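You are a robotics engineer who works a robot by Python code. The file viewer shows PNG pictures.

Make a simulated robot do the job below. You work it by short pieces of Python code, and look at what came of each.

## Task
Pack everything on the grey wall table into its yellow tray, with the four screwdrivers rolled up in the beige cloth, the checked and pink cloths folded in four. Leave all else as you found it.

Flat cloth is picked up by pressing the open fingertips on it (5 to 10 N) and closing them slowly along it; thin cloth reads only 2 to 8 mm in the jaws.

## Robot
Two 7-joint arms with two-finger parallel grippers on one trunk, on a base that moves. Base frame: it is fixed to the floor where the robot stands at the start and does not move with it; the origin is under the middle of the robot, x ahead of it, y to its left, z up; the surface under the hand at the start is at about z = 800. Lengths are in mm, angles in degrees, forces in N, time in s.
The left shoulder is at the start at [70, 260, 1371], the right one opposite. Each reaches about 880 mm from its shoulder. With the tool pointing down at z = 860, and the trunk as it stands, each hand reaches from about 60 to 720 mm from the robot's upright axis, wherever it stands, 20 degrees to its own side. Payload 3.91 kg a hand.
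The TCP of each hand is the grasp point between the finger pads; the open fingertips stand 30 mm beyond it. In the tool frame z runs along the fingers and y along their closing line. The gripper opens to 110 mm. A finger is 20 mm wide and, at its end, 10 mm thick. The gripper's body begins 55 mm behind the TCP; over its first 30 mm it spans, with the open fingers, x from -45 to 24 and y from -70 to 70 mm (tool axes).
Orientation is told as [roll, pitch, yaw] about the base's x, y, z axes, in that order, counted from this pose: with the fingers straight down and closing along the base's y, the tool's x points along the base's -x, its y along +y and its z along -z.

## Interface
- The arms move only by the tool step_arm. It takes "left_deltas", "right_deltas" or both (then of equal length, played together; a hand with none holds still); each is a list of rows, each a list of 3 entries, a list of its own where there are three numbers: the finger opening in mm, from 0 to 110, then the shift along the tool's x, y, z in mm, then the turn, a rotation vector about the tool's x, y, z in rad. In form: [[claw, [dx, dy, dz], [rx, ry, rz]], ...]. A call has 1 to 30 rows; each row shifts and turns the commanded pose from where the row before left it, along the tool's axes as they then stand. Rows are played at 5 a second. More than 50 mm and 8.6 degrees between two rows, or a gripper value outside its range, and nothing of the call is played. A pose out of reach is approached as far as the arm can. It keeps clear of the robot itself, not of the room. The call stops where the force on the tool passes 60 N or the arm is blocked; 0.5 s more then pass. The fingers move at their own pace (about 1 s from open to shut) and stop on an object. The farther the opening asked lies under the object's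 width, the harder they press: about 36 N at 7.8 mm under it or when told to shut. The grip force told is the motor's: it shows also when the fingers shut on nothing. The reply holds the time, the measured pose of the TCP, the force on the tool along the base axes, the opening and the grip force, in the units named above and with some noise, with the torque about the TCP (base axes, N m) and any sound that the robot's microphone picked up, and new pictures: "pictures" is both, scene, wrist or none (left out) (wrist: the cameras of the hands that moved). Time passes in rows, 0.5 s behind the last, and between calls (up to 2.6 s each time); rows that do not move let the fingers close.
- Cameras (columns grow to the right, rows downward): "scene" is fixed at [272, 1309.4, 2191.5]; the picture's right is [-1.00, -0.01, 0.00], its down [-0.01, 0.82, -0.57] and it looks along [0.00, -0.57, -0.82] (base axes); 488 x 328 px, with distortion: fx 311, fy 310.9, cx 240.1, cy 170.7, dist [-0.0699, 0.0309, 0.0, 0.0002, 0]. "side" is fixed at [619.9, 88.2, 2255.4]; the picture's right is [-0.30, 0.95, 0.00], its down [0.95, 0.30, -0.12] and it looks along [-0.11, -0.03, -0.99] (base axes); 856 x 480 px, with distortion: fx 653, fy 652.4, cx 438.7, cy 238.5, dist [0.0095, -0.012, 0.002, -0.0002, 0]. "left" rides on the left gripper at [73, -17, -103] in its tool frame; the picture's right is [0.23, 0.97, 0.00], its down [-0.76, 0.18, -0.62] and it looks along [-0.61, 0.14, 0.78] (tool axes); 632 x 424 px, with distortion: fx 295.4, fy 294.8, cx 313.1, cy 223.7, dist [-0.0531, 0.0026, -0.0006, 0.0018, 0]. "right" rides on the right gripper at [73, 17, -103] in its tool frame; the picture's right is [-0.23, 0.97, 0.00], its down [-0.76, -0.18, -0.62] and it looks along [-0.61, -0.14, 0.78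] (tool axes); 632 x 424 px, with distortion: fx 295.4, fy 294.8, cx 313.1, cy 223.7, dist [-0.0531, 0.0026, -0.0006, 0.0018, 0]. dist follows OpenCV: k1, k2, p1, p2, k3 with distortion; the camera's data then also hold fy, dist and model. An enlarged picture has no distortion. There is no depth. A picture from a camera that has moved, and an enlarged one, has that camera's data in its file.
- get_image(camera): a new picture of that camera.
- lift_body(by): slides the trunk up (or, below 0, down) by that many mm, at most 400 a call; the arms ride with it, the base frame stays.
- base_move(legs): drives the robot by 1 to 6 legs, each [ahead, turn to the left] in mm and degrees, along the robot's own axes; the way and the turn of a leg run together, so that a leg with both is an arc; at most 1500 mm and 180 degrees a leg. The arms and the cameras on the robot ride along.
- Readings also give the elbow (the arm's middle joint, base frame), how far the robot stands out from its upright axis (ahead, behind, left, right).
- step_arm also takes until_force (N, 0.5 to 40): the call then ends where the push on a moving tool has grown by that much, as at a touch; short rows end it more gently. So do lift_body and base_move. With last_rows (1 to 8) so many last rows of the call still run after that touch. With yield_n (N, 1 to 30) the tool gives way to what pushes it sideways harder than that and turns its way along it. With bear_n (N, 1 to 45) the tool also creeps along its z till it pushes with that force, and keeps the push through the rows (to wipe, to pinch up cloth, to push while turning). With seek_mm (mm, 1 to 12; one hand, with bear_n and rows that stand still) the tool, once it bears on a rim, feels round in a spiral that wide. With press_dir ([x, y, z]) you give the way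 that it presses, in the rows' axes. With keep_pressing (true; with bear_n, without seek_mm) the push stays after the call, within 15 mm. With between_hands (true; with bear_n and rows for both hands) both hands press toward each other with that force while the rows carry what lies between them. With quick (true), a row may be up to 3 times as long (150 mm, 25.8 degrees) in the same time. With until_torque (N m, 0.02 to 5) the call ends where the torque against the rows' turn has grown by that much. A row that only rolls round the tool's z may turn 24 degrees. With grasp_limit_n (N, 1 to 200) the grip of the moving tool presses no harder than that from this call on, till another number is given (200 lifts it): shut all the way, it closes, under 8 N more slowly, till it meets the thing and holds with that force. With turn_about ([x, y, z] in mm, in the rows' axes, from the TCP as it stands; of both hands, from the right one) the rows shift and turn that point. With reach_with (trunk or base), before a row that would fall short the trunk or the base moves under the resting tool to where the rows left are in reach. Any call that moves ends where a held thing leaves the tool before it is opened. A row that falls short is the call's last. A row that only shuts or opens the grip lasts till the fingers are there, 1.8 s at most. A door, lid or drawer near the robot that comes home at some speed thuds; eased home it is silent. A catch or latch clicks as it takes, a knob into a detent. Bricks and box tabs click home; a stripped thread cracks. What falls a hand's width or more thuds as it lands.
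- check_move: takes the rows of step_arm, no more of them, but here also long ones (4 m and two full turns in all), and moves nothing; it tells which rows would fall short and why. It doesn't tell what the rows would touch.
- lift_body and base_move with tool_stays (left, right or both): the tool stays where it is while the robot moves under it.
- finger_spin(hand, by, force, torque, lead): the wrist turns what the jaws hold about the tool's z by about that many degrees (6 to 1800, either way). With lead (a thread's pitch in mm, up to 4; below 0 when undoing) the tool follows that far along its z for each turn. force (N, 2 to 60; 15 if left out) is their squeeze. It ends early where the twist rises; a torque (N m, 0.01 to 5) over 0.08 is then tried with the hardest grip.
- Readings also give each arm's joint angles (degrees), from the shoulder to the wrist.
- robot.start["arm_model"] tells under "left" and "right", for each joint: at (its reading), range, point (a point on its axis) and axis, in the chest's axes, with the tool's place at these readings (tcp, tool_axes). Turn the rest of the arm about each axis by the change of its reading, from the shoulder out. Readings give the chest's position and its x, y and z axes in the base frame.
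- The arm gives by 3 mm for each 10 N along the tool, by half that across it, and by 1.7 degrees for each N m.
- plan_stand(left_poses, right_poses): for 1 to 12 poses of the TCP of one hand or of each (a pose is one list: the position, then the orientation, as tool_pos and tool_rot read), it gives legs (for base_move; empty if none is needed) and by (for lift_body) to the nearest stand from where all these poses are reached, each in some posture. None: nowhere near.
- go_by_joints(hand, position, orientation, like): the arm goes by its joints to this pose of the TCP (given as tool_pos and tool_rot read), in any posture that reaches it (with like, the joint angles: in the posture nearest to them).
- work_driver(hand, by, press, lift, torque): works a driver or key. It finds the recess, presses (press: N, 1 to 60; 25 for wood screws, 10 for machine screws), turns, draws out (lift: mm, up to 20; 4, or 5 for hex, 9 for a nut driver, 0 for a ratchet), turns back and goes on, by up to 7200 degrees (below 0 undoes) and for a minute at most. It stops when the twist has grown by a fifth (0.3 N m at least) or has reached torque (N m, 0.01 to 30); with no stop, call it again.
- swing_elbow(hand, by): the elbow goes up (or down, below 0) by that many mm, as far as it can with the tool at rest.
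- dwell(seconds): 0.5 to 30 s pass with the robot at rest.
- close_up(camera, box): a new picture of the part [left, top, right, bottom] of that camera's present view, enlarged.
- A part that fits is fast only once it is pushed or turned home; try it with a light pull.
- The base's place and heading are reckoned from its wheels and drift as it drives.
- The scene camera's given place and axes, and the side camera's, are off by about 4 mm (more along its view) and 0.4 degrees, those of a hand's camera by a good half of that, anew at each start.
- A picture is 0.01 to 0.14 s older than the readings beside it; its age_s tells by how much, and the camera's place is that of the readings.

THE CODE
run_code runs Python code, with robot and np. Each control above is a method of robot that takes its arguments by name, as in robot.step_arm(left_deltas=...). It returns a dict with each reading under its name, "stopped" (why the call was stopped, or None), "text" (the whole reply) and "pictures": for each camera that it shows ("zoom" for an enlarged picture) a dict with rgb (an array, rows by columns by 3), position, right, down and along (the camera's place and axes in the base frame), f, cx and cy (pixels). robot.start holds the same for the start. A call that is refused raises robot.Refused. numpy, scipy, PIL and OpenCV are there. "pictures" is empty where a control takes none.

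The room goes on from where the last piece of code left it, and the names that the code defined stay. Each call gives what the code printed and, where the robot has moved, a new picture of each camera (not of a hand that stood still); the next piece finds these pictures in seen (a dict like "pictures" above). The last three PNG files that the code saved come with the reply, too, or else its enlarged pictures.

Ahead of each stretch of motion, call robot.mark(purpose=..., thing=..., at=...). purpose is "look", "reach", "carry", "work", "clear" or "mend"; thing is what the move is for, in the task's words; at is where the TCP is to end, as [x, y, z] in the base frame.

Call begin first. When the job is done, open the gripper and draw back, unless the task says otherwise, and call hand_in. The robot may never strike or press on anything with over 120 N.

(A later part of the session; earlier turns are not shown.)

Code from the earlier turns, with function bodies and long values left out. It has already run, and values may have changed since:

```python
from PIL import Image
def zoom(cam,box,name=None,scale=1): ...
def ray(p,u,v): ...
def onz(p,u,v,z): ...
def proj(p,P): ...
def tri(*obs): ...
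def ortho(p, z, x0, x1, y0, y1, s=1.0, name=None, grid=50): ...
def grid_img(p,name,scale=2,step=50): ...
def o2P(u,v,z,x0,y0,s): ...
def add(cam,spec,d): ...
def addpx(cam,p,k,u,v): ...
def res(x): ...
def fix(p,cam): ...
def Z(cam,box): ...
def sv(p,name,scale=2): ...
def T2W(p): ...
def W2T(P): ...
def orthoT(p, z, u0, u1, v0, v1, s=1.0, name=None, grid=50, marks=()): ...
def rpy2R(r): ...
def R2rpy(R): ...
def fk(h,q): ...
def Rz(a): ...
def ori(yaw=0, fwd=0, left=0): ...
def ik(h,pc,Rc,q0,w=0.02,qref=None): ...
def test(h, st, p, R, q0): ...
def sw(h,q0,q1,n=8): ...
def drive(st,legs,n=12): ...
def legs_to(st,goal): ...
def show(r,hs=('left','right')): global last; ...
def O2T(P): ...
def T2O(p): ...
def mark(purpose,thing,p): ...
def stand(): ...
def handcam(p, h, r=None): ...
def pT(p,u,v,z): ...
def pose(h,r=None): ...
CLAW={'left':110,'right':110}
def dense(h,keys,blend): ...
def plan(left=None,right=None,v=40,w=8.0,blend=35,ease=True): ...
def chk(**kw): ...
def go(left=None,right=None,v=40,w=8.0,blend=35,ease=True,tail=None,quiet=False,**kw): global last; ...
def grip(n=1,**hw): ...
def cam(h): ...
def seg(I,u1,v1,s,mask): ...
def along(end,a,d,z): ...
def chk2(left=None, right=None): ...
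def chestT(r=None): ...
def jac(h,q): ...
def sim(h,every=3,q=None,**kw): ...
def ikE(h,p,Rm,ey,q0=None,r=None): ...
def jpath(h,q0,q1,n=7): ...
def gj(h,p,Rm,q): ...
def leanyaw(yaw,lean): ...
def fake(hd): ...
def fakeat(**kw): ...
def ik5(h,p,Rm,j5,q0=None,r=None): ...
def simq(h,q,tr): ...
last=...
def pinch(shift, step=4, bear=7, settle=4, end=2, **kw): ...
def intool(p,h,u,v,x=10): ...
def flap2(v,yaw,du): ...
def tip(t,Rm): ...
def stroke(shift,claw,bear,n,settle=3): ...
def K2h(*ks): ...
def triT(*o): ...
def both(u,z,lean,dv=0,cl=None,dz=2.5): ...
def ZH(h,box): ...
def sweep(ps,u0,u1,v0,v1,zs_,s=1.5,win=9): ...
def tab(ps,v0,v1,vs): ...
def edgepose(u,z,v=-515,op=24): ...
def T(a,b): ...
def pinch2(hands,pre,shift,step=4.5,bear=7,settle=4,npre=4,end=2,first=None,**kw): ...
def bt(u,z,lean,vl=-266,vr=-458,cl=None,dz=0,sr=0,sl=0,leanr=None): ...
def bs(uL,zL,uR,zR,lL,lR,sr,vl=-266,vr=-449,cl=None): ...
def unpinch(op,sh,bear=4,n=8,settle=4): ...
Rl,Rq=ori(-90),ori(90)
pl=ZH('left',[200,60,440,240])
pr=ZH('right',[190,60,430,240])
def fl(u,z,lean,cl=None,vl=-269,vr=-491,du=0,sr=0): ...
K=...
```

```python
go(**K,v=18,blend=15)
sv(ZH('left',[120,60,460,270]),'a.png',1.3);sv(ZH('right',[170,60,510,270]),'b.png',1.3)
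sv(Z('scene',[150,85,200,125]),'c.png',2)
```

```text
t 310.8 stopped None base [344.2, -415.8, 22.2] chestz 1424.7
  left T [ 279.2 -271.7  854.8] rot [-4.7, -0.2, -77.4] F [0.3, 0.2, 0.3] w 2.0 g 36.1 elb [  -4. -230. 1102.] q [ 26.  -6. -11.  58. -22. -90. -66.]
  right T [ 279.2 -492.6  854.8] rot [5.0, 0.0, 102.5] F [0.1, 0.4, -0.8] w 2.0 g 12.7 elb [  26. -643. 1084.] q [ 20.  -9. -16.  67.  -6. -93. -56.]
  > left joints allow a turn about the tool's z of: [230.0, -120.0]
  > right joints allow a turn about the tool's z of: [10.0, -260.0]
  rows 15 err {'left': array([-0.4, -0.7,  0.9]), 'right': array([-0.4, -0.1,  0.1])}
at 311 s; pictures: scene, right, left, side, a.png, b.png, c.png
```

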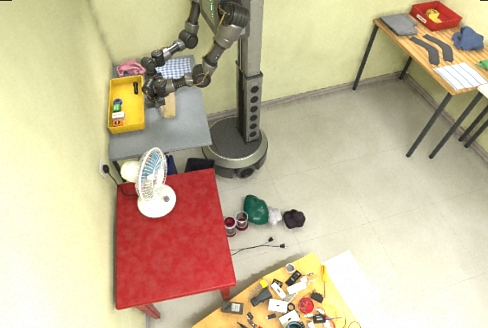

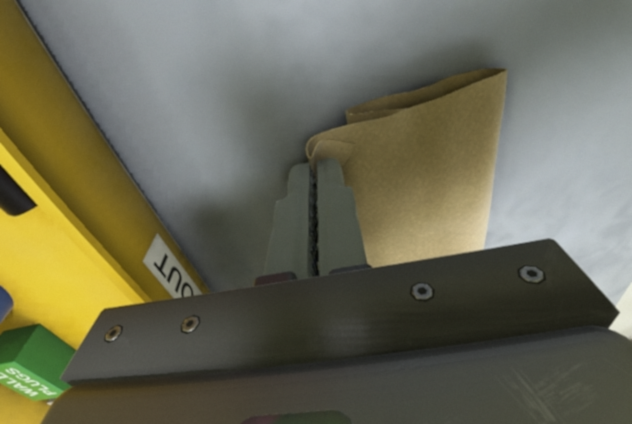

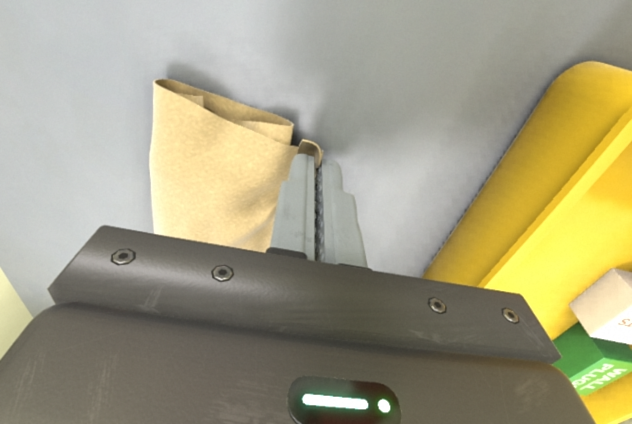

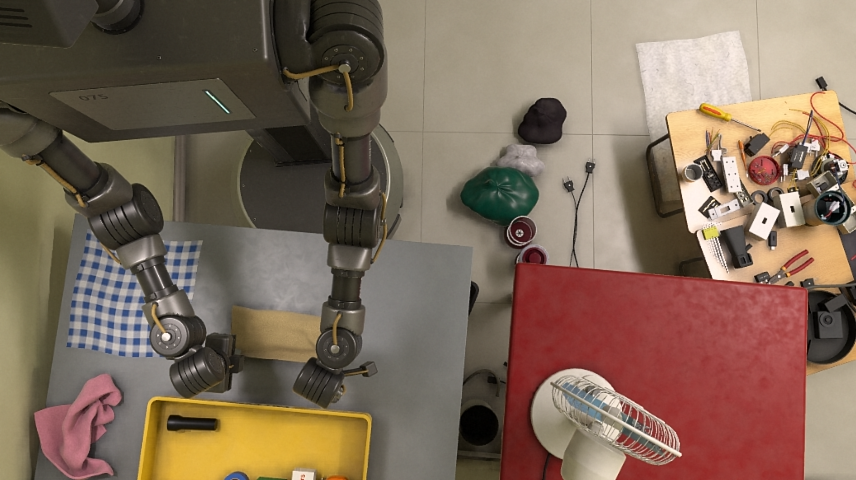

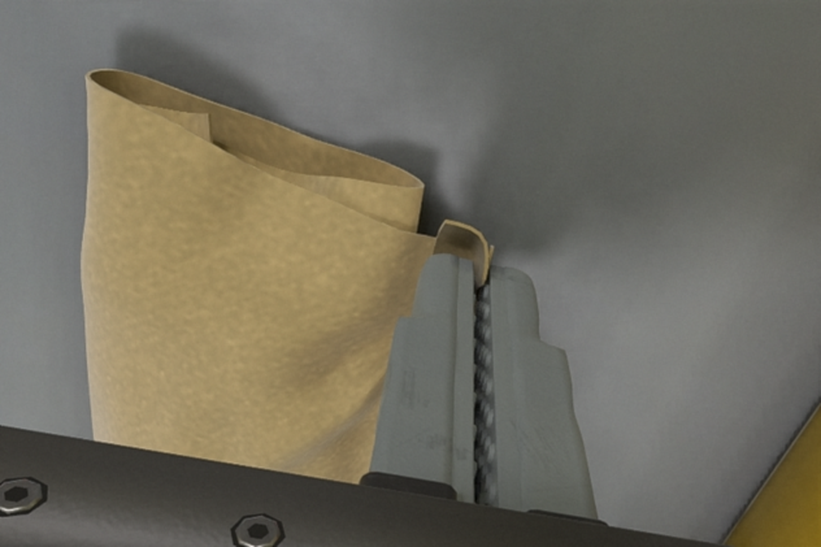

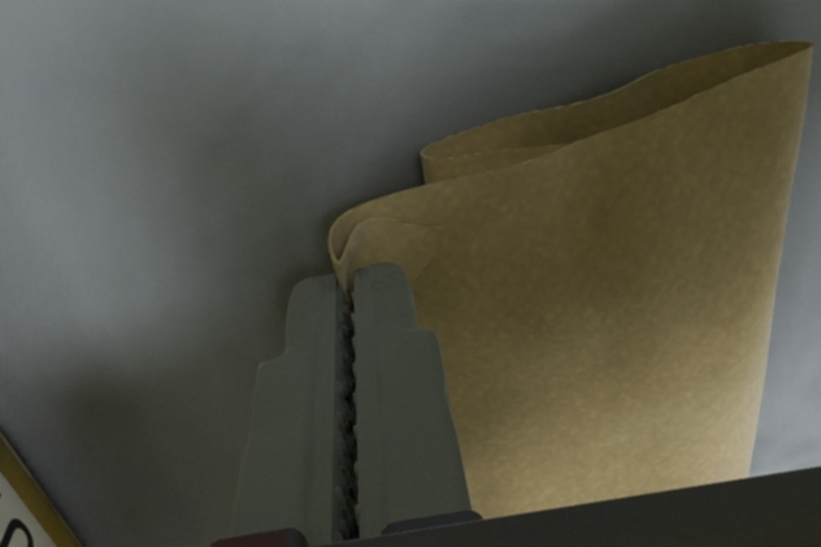

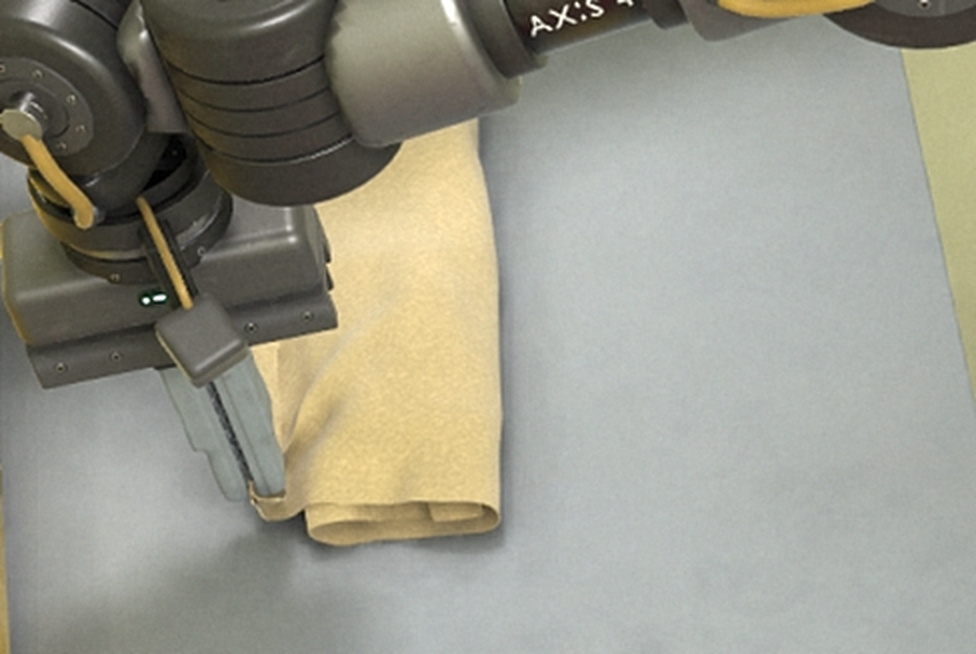

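```python
p=Z('side',[190,260,380,390]); orthoT(p,812,140,310,-540,-220,4,'c.png',grid=10)
pl=ZH('left',[120,60,460,270]);pr=ZH('right',[170,60,510,270])
a=orthoT(pl,810,140,300,-340,-230,4,None,grid=10);b=orthoT(pr,810,140,300,-530,-420,4,None,grid=10)
I=Image.new('RGB',(a.width+b.width,a.height));I.paste(a,(0,0));I.paste(b,(a.width,0));I.save('a.png')
```

```text
at 311 s; pictures: c.png, a.png
```

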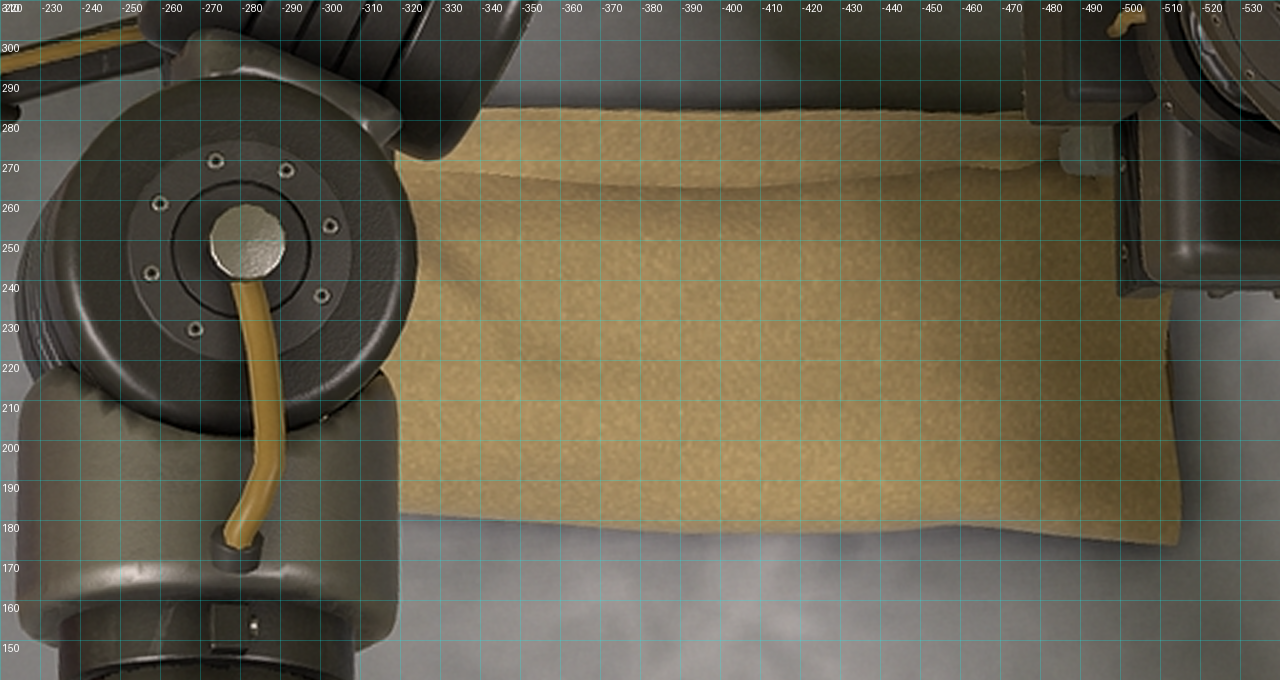

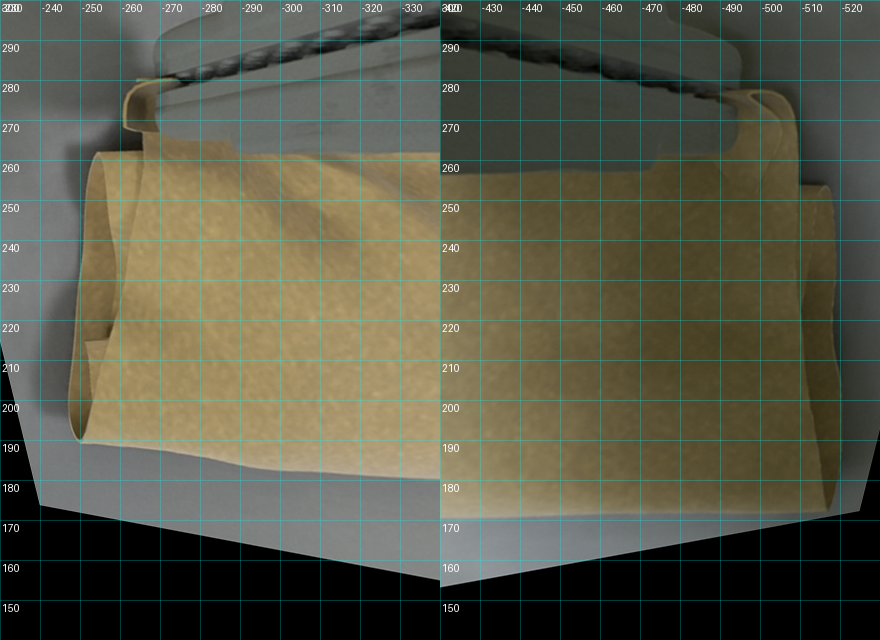

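```python
K=K2h(fl(276,809,-7,vl=-271,vr=-492,du=-1))
chk(**K); go(**K,v=6)
grip(left=14,right=14)
sv(ZH('left',[120,60,460,270]),'a.png',1.3);sv(ZH('right',[170,60,510,270]),'b.png',1.3)
sv(Z('scene',[150,85,200,125]),'c.png',2)
```

```text
rows 2
every row is in reach
t 312.0 stopped None base [344.2, -415.8, 22.2] chestz 1424.7
  left T [ 280.4 -270.3  838.8] rot [-7.0, 0.2, -77.4] F [0.3, -0.2, 0.7] w 2.0 g 36.1 elb [  10. -228. 1111.] q [ 29.  -6. -12.  51. -20. -87. -66.]
  right T [ 279.8 -492.   839.2] rot [7.0, 0.0, 102.9] F [-0.2, 0.7, -0.3] w 2.0 g 13.1 elb [  36. -638. 1089.] q [ 21.  -9. -14.  61.  -6. -91. -57.]
  > left joints allow a turn about the tool's z of: [230.0, -110.0]
  > right joints allow a turn about the tool's z of: [0.0, -260.0]
  rows 4 err {'left': array([0.8, 0.7, 0. ]), 'right': array([ 1.2,  0. , -0.4])}
t 312.8 stopped None base [344.2, -415.8, 22.2] chestz 1424.7
  left T [ 279.5 -270.   838.5] rot [-7.0, 0.2, -77.4] F [0.5, 0.3, 0.2] w 13.9 g 0.1 elb [   9. -228. 1110.] q [ 29.  -6. -12.  51. -20. -87. -66.]
  right T [ 280.  -491.9  839.3] rot [7.0, 0.0, 102.8] F [0.2, 0.3, -0.3] w 13.9 g 0.1 elb [  36. -638. 1089.] q [ 21.  -9. -14.  61.  -6. -91. -57.]
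  > left joints allow a turn about the tool's z of: [230.0, -110.0]
  > right joints allow a turn about the tool's z of: [0.0, -260.0]
at 313 s; pictures: scene, right, left, side, a.png, b.png, c.png
```

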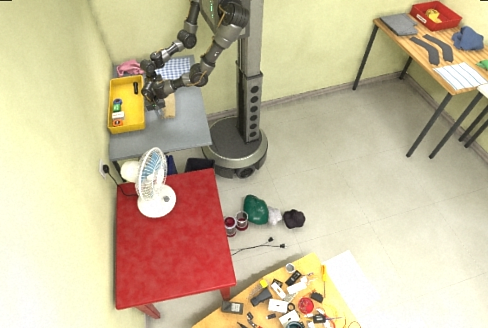

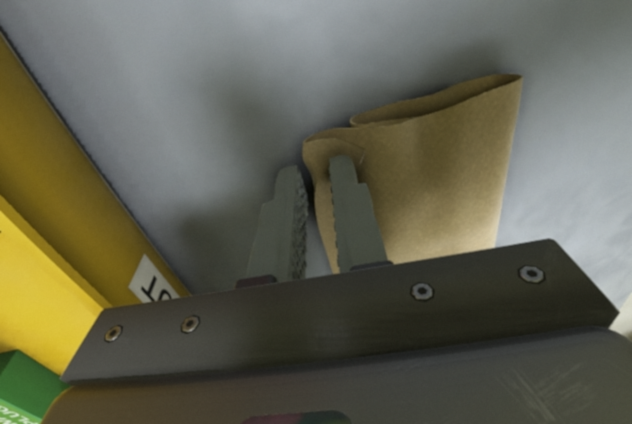

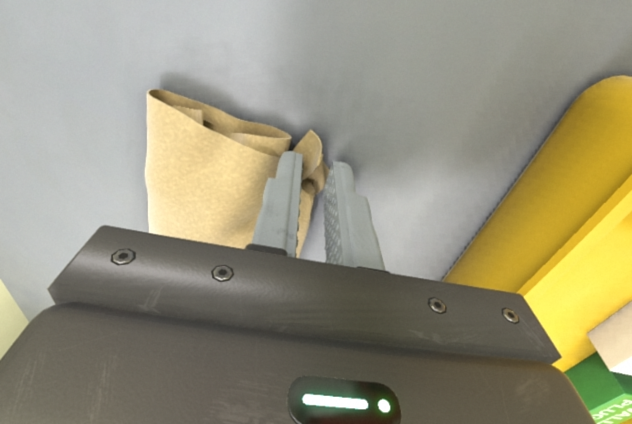

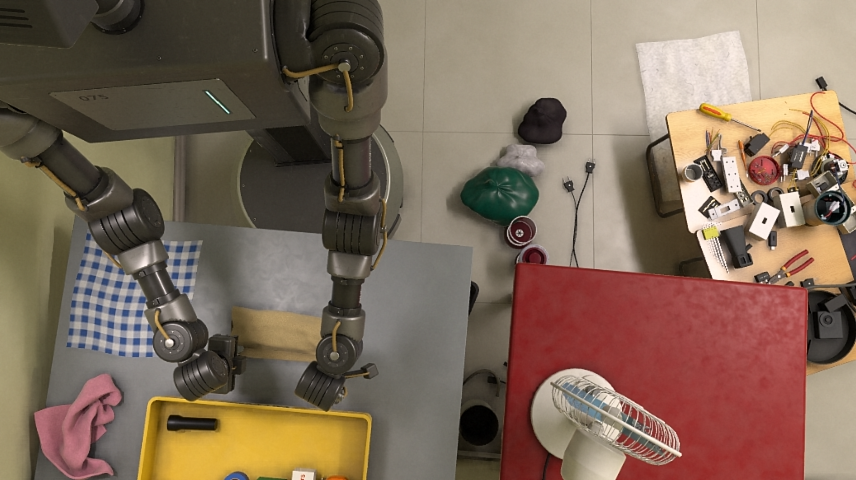

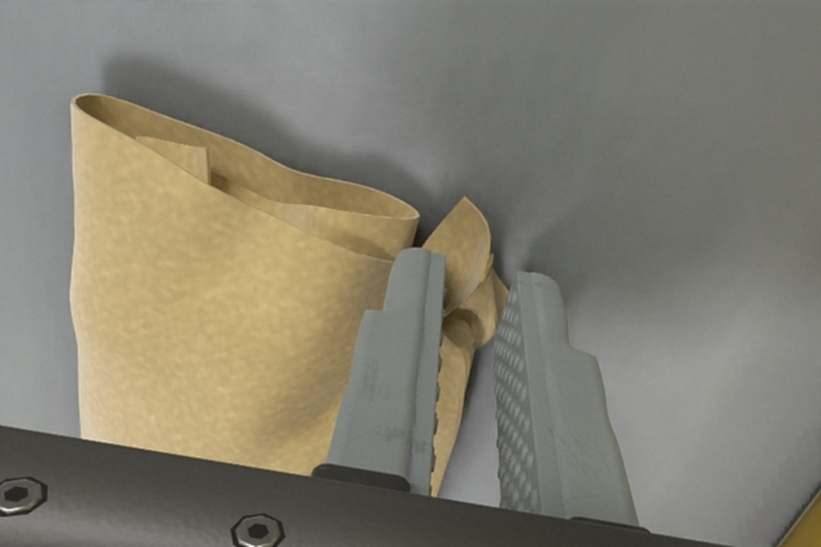

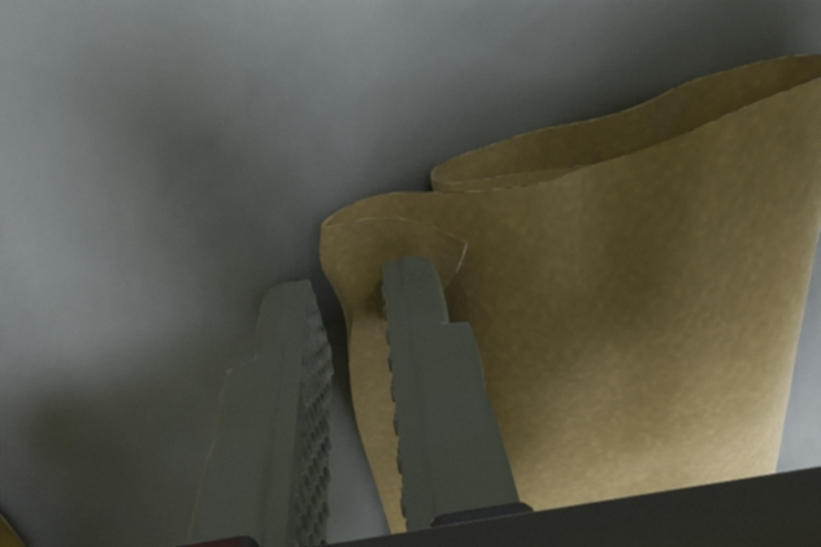

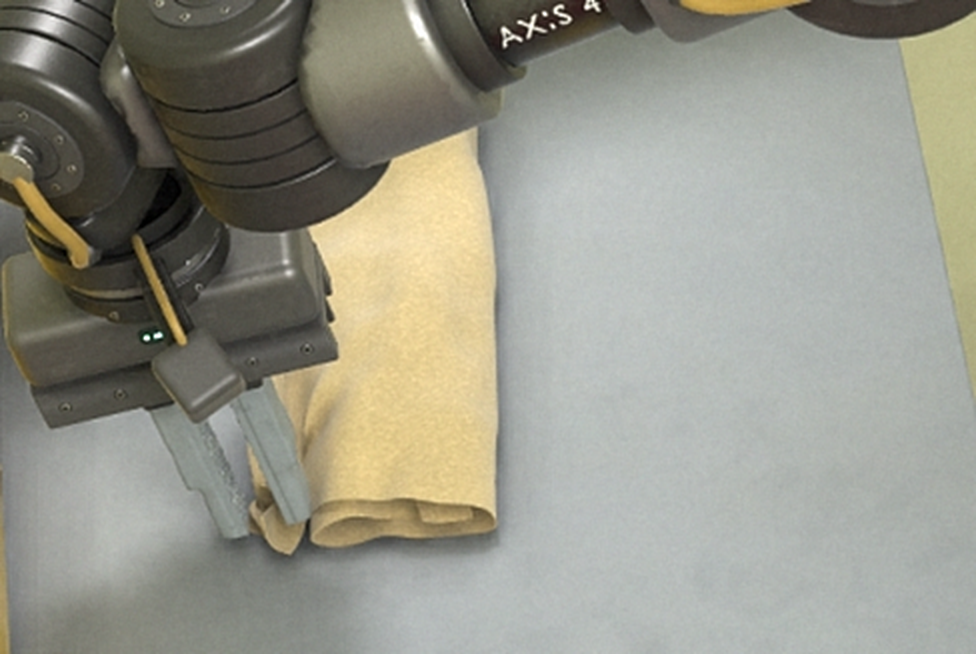

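```python
def atz(z):
    f=dict(last);c=list(last['chest position']);c[2]=z;f['chest position']=c;return f
for cz in (1424,1380,1340,1300):
    print('chest',cz)
    for nm,u,z,lean,vl,vr in (('pick',222,801,0,-270,-497),('lift',260,875,10,-255,-482),('rim',400,885,14,-224,-451),('tray',448,806,12,-224,-451)):
        out=[]
        for h,v,yw in (('left',vl,-90),('right',vr,90)):
            Rm=ori(yw,lean);q,e=ikE(h,tip([u,v,z],Rm)[0],Rm,260,r=atz(cz));out.append(f"{q.round().astype(int).tolist()} e{e:.0f}")
        print('  ',nm,*out)
```

```text
chest 1424
   pick [20, 1, -15, 66, -55, -82, -31] e0 [25, 3, -33, 65, -73, -74, 22] e0
   lift [23, 1, -8, 77, -79, -86, -13] e0 [14, 0, -36, 89, 11, -94, -55] e0
   rim [39, 1, -17, 51, -33, -71, -53] e0 [48, 0, -49, 46, -55, -61, 13] e0
   tray [50, -8, -7, 10, 0, -45, -90] e31 [49, -14, -20, 11, 0, -48, -56] e19
chest 1380
   pick [13, -3, -21, 82, 17, -96, -96] e0 [11, -3, -33, 85, 25, -97, -73] e0
   lift [21, 3, -37, 89, 61, -102, -124] e0 [28, 4, -63, 89, 73, -108, -92] e0
   rim [40, 1, -12, 57, -45, -78, -44] e0 [52, 1, -49, 50, -70, -62, 28] e0
   tray [54, -8, -6, 10, 0, -51, -89] e11 [51, -12, -25, 17, -10, -57, -45] e0
chest 1340
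   pick [25, 3, -48, 79, 79, -111, -133] e0 [23, 2, -56, 85, 72, -111, -98] e0
   lift [18, 2, -27, 99, 26, -107, -98] e0 [21, 3, -46, 100, 29, -109, -63] e0
   rim [44, 1, -8, 58, -65, -82, -28] e0 [49, -3, -29, 54, -80, -78, 25] e0
   tray [54, -4, -17, 20, -20, -60, -67] e0 [50, -6, -32, 31, -32, -65, -21] e0
chest 1300
   pick [17, 1, -27, 95, 23, -111, -95] e0 [12, -4, -27, 99, 4, -111, -57] e1
   lift [18, -3, -15, 104, 1, -111, -85] e5 [17, -2, -31, 106, 0, -111, -50] e14
   rim [47, -3, 2, 57, -80, -91, -20] e0 [36, -7, -32, 77, 22, -101, -70] e0
   tray [53, -1, -19, 32, -36, -67, -51] e0 [52, -4, -31, 38, -47, -70, -8] e0
at 313 s; pictures: none, as the robot has not moved
```

```python
mark('reach','screwdriver roll',[226,-268,832])
pL,RL=pose('left');pR,RR=pose('right')
L=[(pL+[3,0,26],ori(-90,-5),18),(np.array([226,-268,868.]),ori(-90),92)]
Rr=[(pR+[3,0,26],ori(90,-5),18),(np.array([216,-497,868.]),ori(90),96)]
chk(left=L,right=Rr,v=[12,16],blend=8)
go(left=L,right=Rr,v=[12,16],blend=8)
pl=ZH('left',[150,60,480,270]);pr=ZH('right',[150,60,480,270])
sv(pl,'a.png',1.4);sv(pr,'b.png',1.4)
p=Z('side',[190,260,380,390]); orthoT(p,812,140,310,-540,-220,4,'c.png',grid=10)
```

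```text
rows 8
every row is in reach
t 314.9 stopped None base [344.2, -415.8, 22.2] chestz 1424.7
  left T [ 227.1 -268.5  867.5] rot [-0.2, -0.1, -77.4] F [0.1, 0.3, 0.0] w 91.8 g 0.0 elb [ -76. -234. 1067.] q [ 14.  -4.  -9.  79. -25. -94. -65.]
  right T [ 215.3 -496.8  867.9] rot [0.0, 0.2, 102.8] F [0.2, 0.0, -0.3] w 96.2 g 0.1 elb [ -38. -677. 1057.] q [  9.  -4. -24.  86.  -6. -96. -50.]
  > left joints allow a turn about the tool's z of: [160.0, -210.0]
  > right joints allow a turn about the tool's z of: [190.0, -180.0]
  rows 8 err {'left': array([ 1.1, -0.5, -0.5]), 'right': array([-0.7,  0.2, -0.1])}
at 315 s; pictures: scene, right, left, side, a.png, b.png, c.png
```

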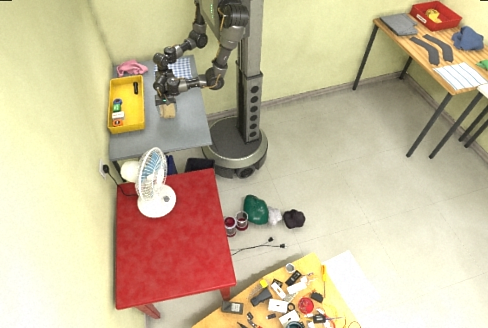

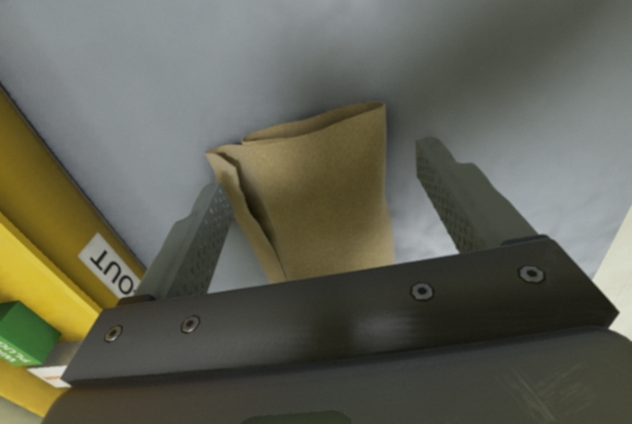

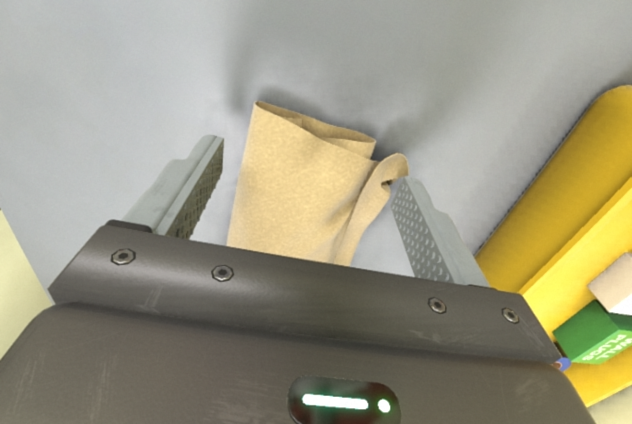

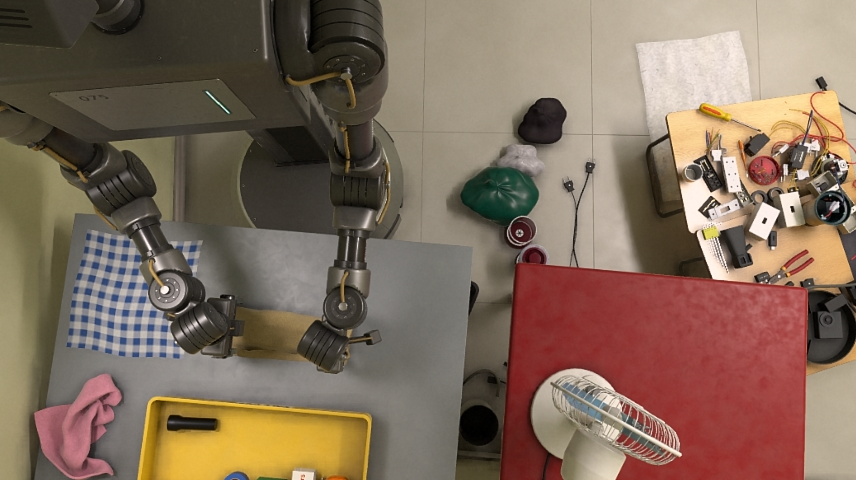

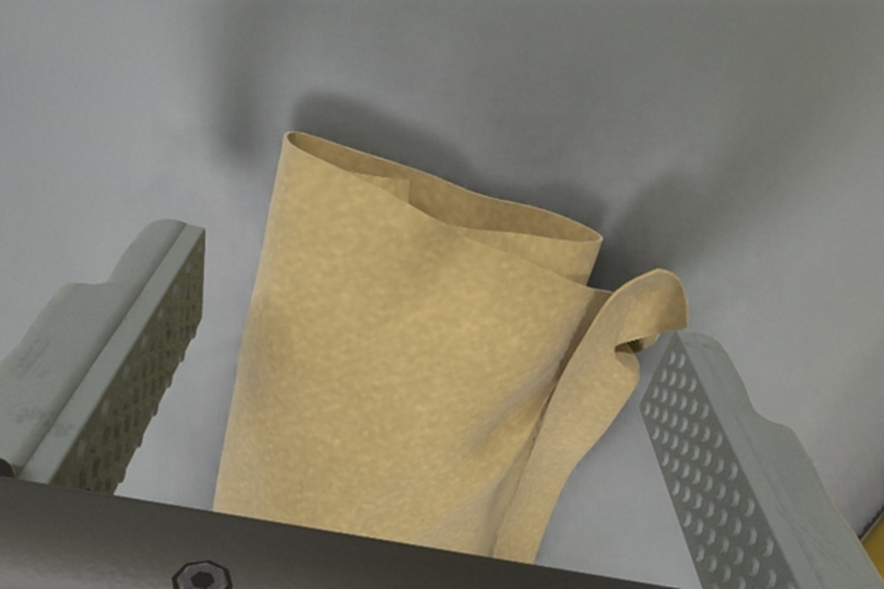

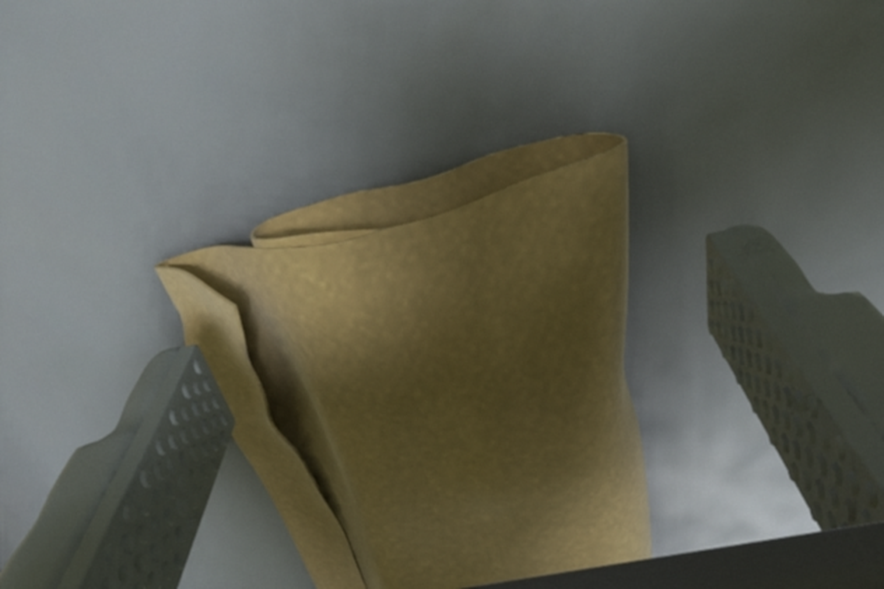

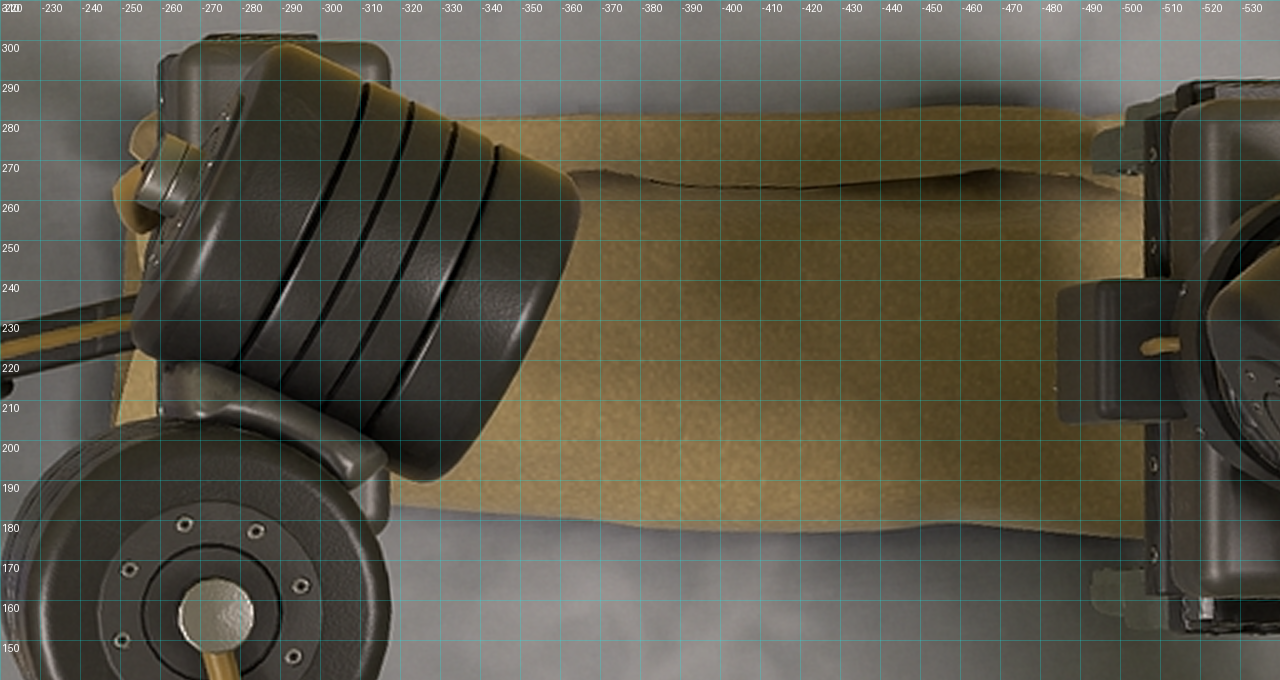

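```python
a=orthoT(pl,808,160,300,-340,-230,5,None,grid=10);b=orthoT(pr,808,160,300,-530,-420,5,None,grid=10)
I=Image.new('RGB',(a.width+b.width,a.height));I.paste(a,(0,0));I.paste(b,(a.width,0));I.save('a.png')
sv(Z('scene',[155,98,185,122]),'c.png',2.2)
```

```text
at 315 s; pictures: a.png, c.png
```

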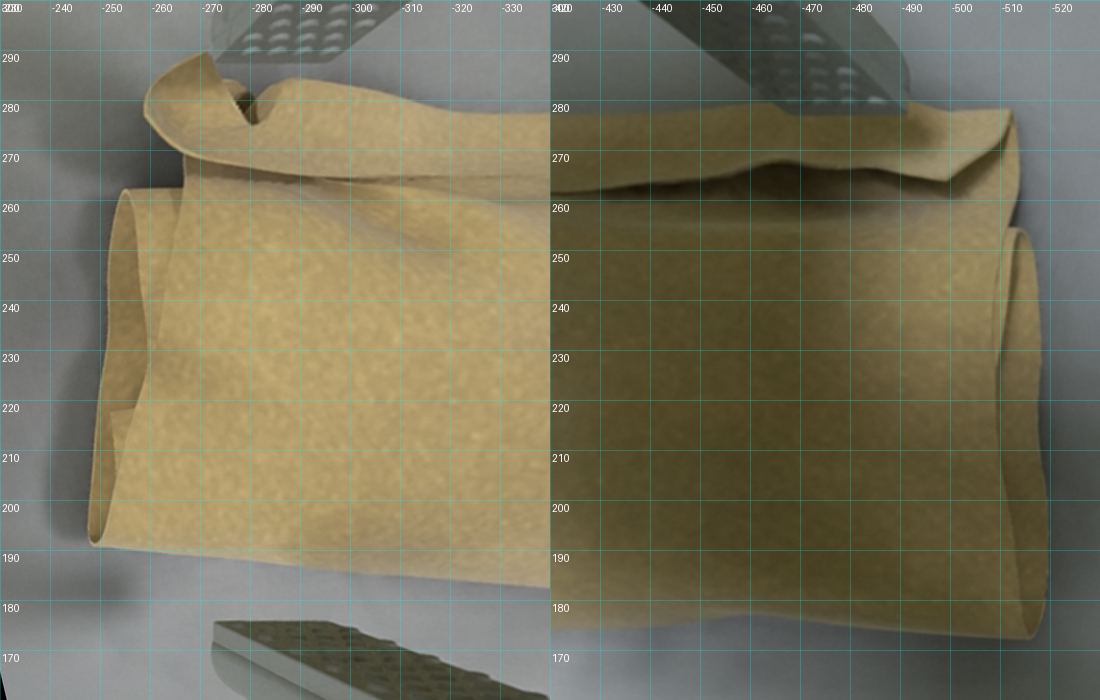

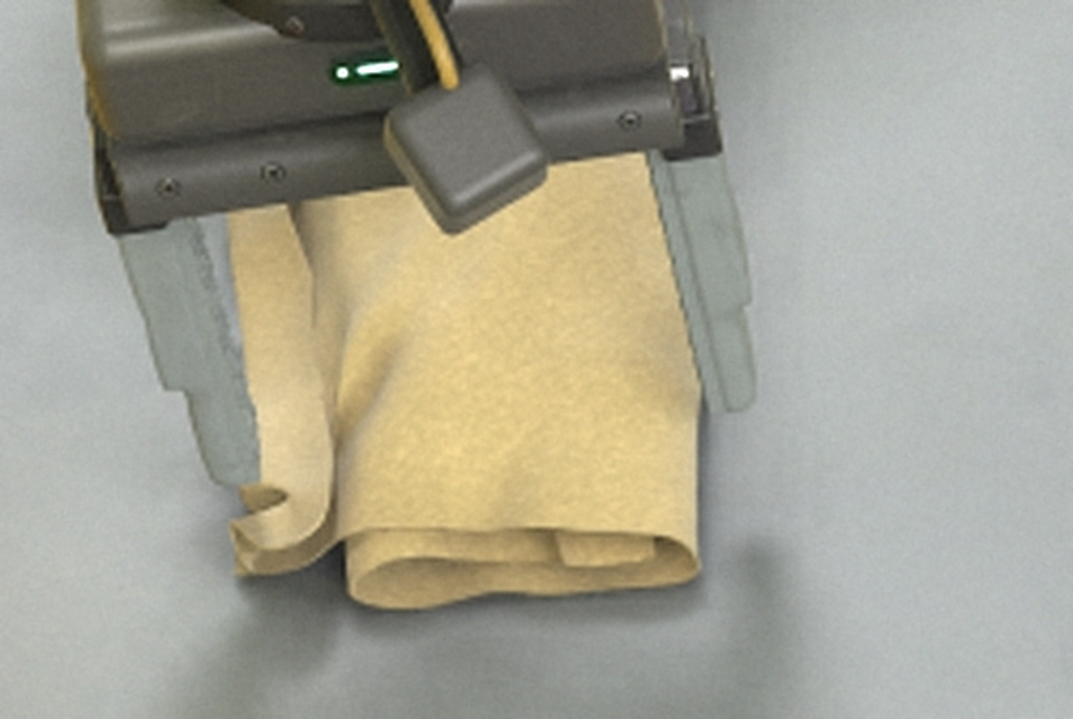

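```python
Rl,Rq=ori(-90),ori(90)
go(left=[(np.array([223.7,-273,858.]),Rl,81),(np.array([223.7,-273,834.5]),Rl,81)],right=[(np.array([212,-494,858.]),Rq,89),(np.array([212,-494,835.]),Rq,89)],v=9,blend=4)
pl=ZH('left',[150,60,480,270]);pr=ZH('right',[150,60,480,270])
sv(pl,'a.png',1.2);sv(pr,'b.png',1.2)
```

```text
t 316.4 stopped None base [344.2, -415.8, 22.2] chestz 1424.7
  left T [ 223.4 -273.1  834.8] rot [0.1, -0.1, -77.2] F [0.2, 0.5, 1.3] w 80.9 g 0.1 elb [ -76. -224. 1067.] q [ 15.  -3. -13.  73. -24. -88. -62.]
  right T [ 211.9 -494.6  835. ] rot [0.0, -0.3, 102.3] F [0.3, -0.1, -0.4] w 89.1 g 0.0 elb [ -37. -678. 1057.] q [  9.  -4. -25.  80.  -5. -90. -50.]
  > left joints allow a turn about the tool's z of: [240.0, -130.0]
  > right joints allow a turn about the tool's z of: [100.0, -270.0]
  rows 5 err {'left': array([-0.3, -0.1,  0.3]), 'right': array([-0.1, -0.6,  0. ])}
at 317 s; pictures: scene, right, left, side, a.png, b.png
```

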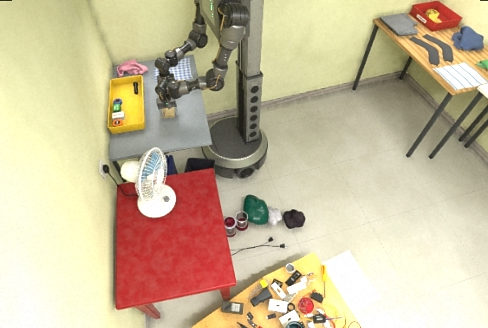

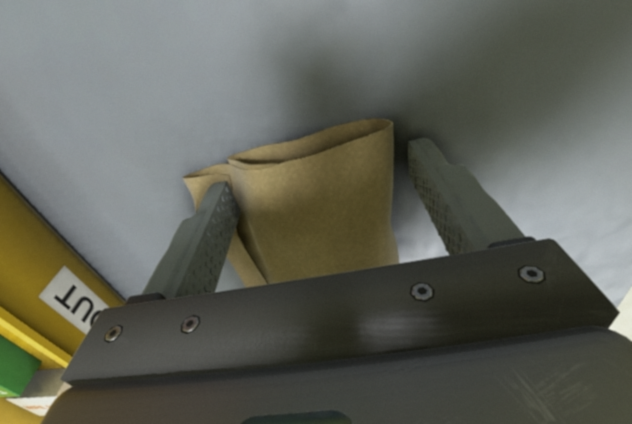

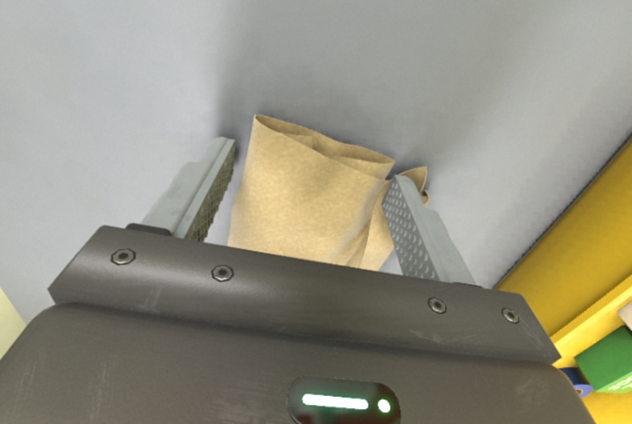

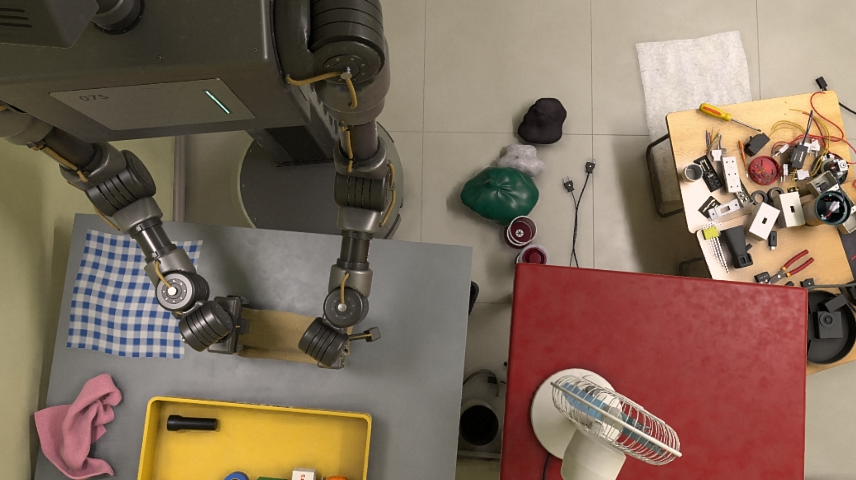

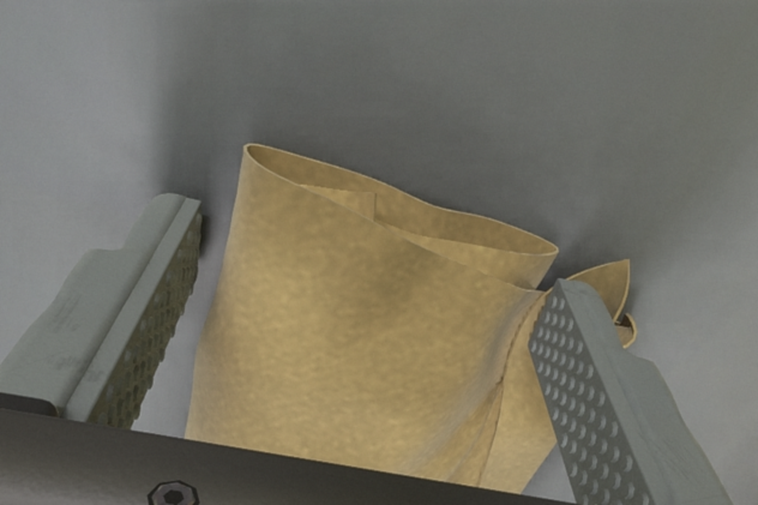

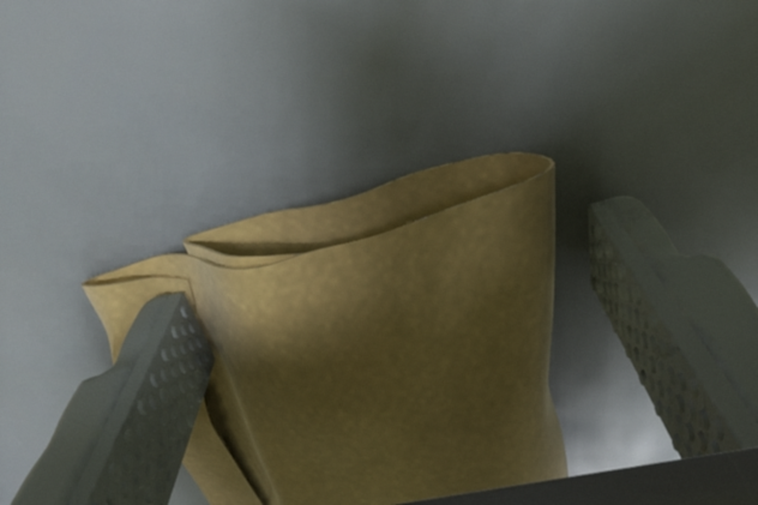

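```python
def closeto(tg,n,bear=4,settle=2,end=1,shift=None):
    a={}
    for h,t in tg.items():
        c=CLAW[h];d=[0,0,0] if not shift else (pose(h)[1].T@np.array(shift[h],float)/n).round(3).tolist()
        a[h+'_deltas']=[[c,[0,0,0],[0,0,0]]]*settle+[[round(c+(t-c)*(i+1)/n,1),d,[0,0,0]] for i in range(n)]+[[t,[0,0,0],[0,0,0]]]*end;CLAW[h]=t
    kw=dict(bear_n=bear) if bear else {}
    return show(robot.step_arm(**a,**kw),tuple(tg))
mark('work','screwdriver roll',[224,-273,833])
closeto({'left':36,'right':38},8,bear=3)
pl=ZH('left',[170,60,460,270]);pr=ZH('right',[170,60,460,270])
sv(pl,'a.png',1.2);sv(pr,'b.png',1.2)
sv(Z('scene',[155,92,190,122]),'c.png',2)
```

```text
t 320.4 stopped None base [344.2, -415.8, 22.2] chestz 1424.7
  left T [ 223.4 -273.2  832.6] rot [0.4, 0.0, -77.1] F [1.0, 0.3, 3.1] w 35.4 g 1.4 elb [ -77. -222. 1067.] q [ 15.  -2. -14.  73. -24. -87. -62.]
  right T [ 212.7 -494.4  832.3] rot [-0.4, 0.1, 102.7] F [1.0, 0.1, 2.5] w 37.1 g 0.8 elb [ -35. -680. 1057.] q [  9.  -4. -26.  79.  -5. -89. -49.]
  > left joints allow a turn about the tool's z of: [240.0, -130.0]
  > right joints allow a turn about the tool's z of: [90.0, -270.0]
at 320 s; pictures: scene, right, left, side, a.png, b.png, c.png
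```

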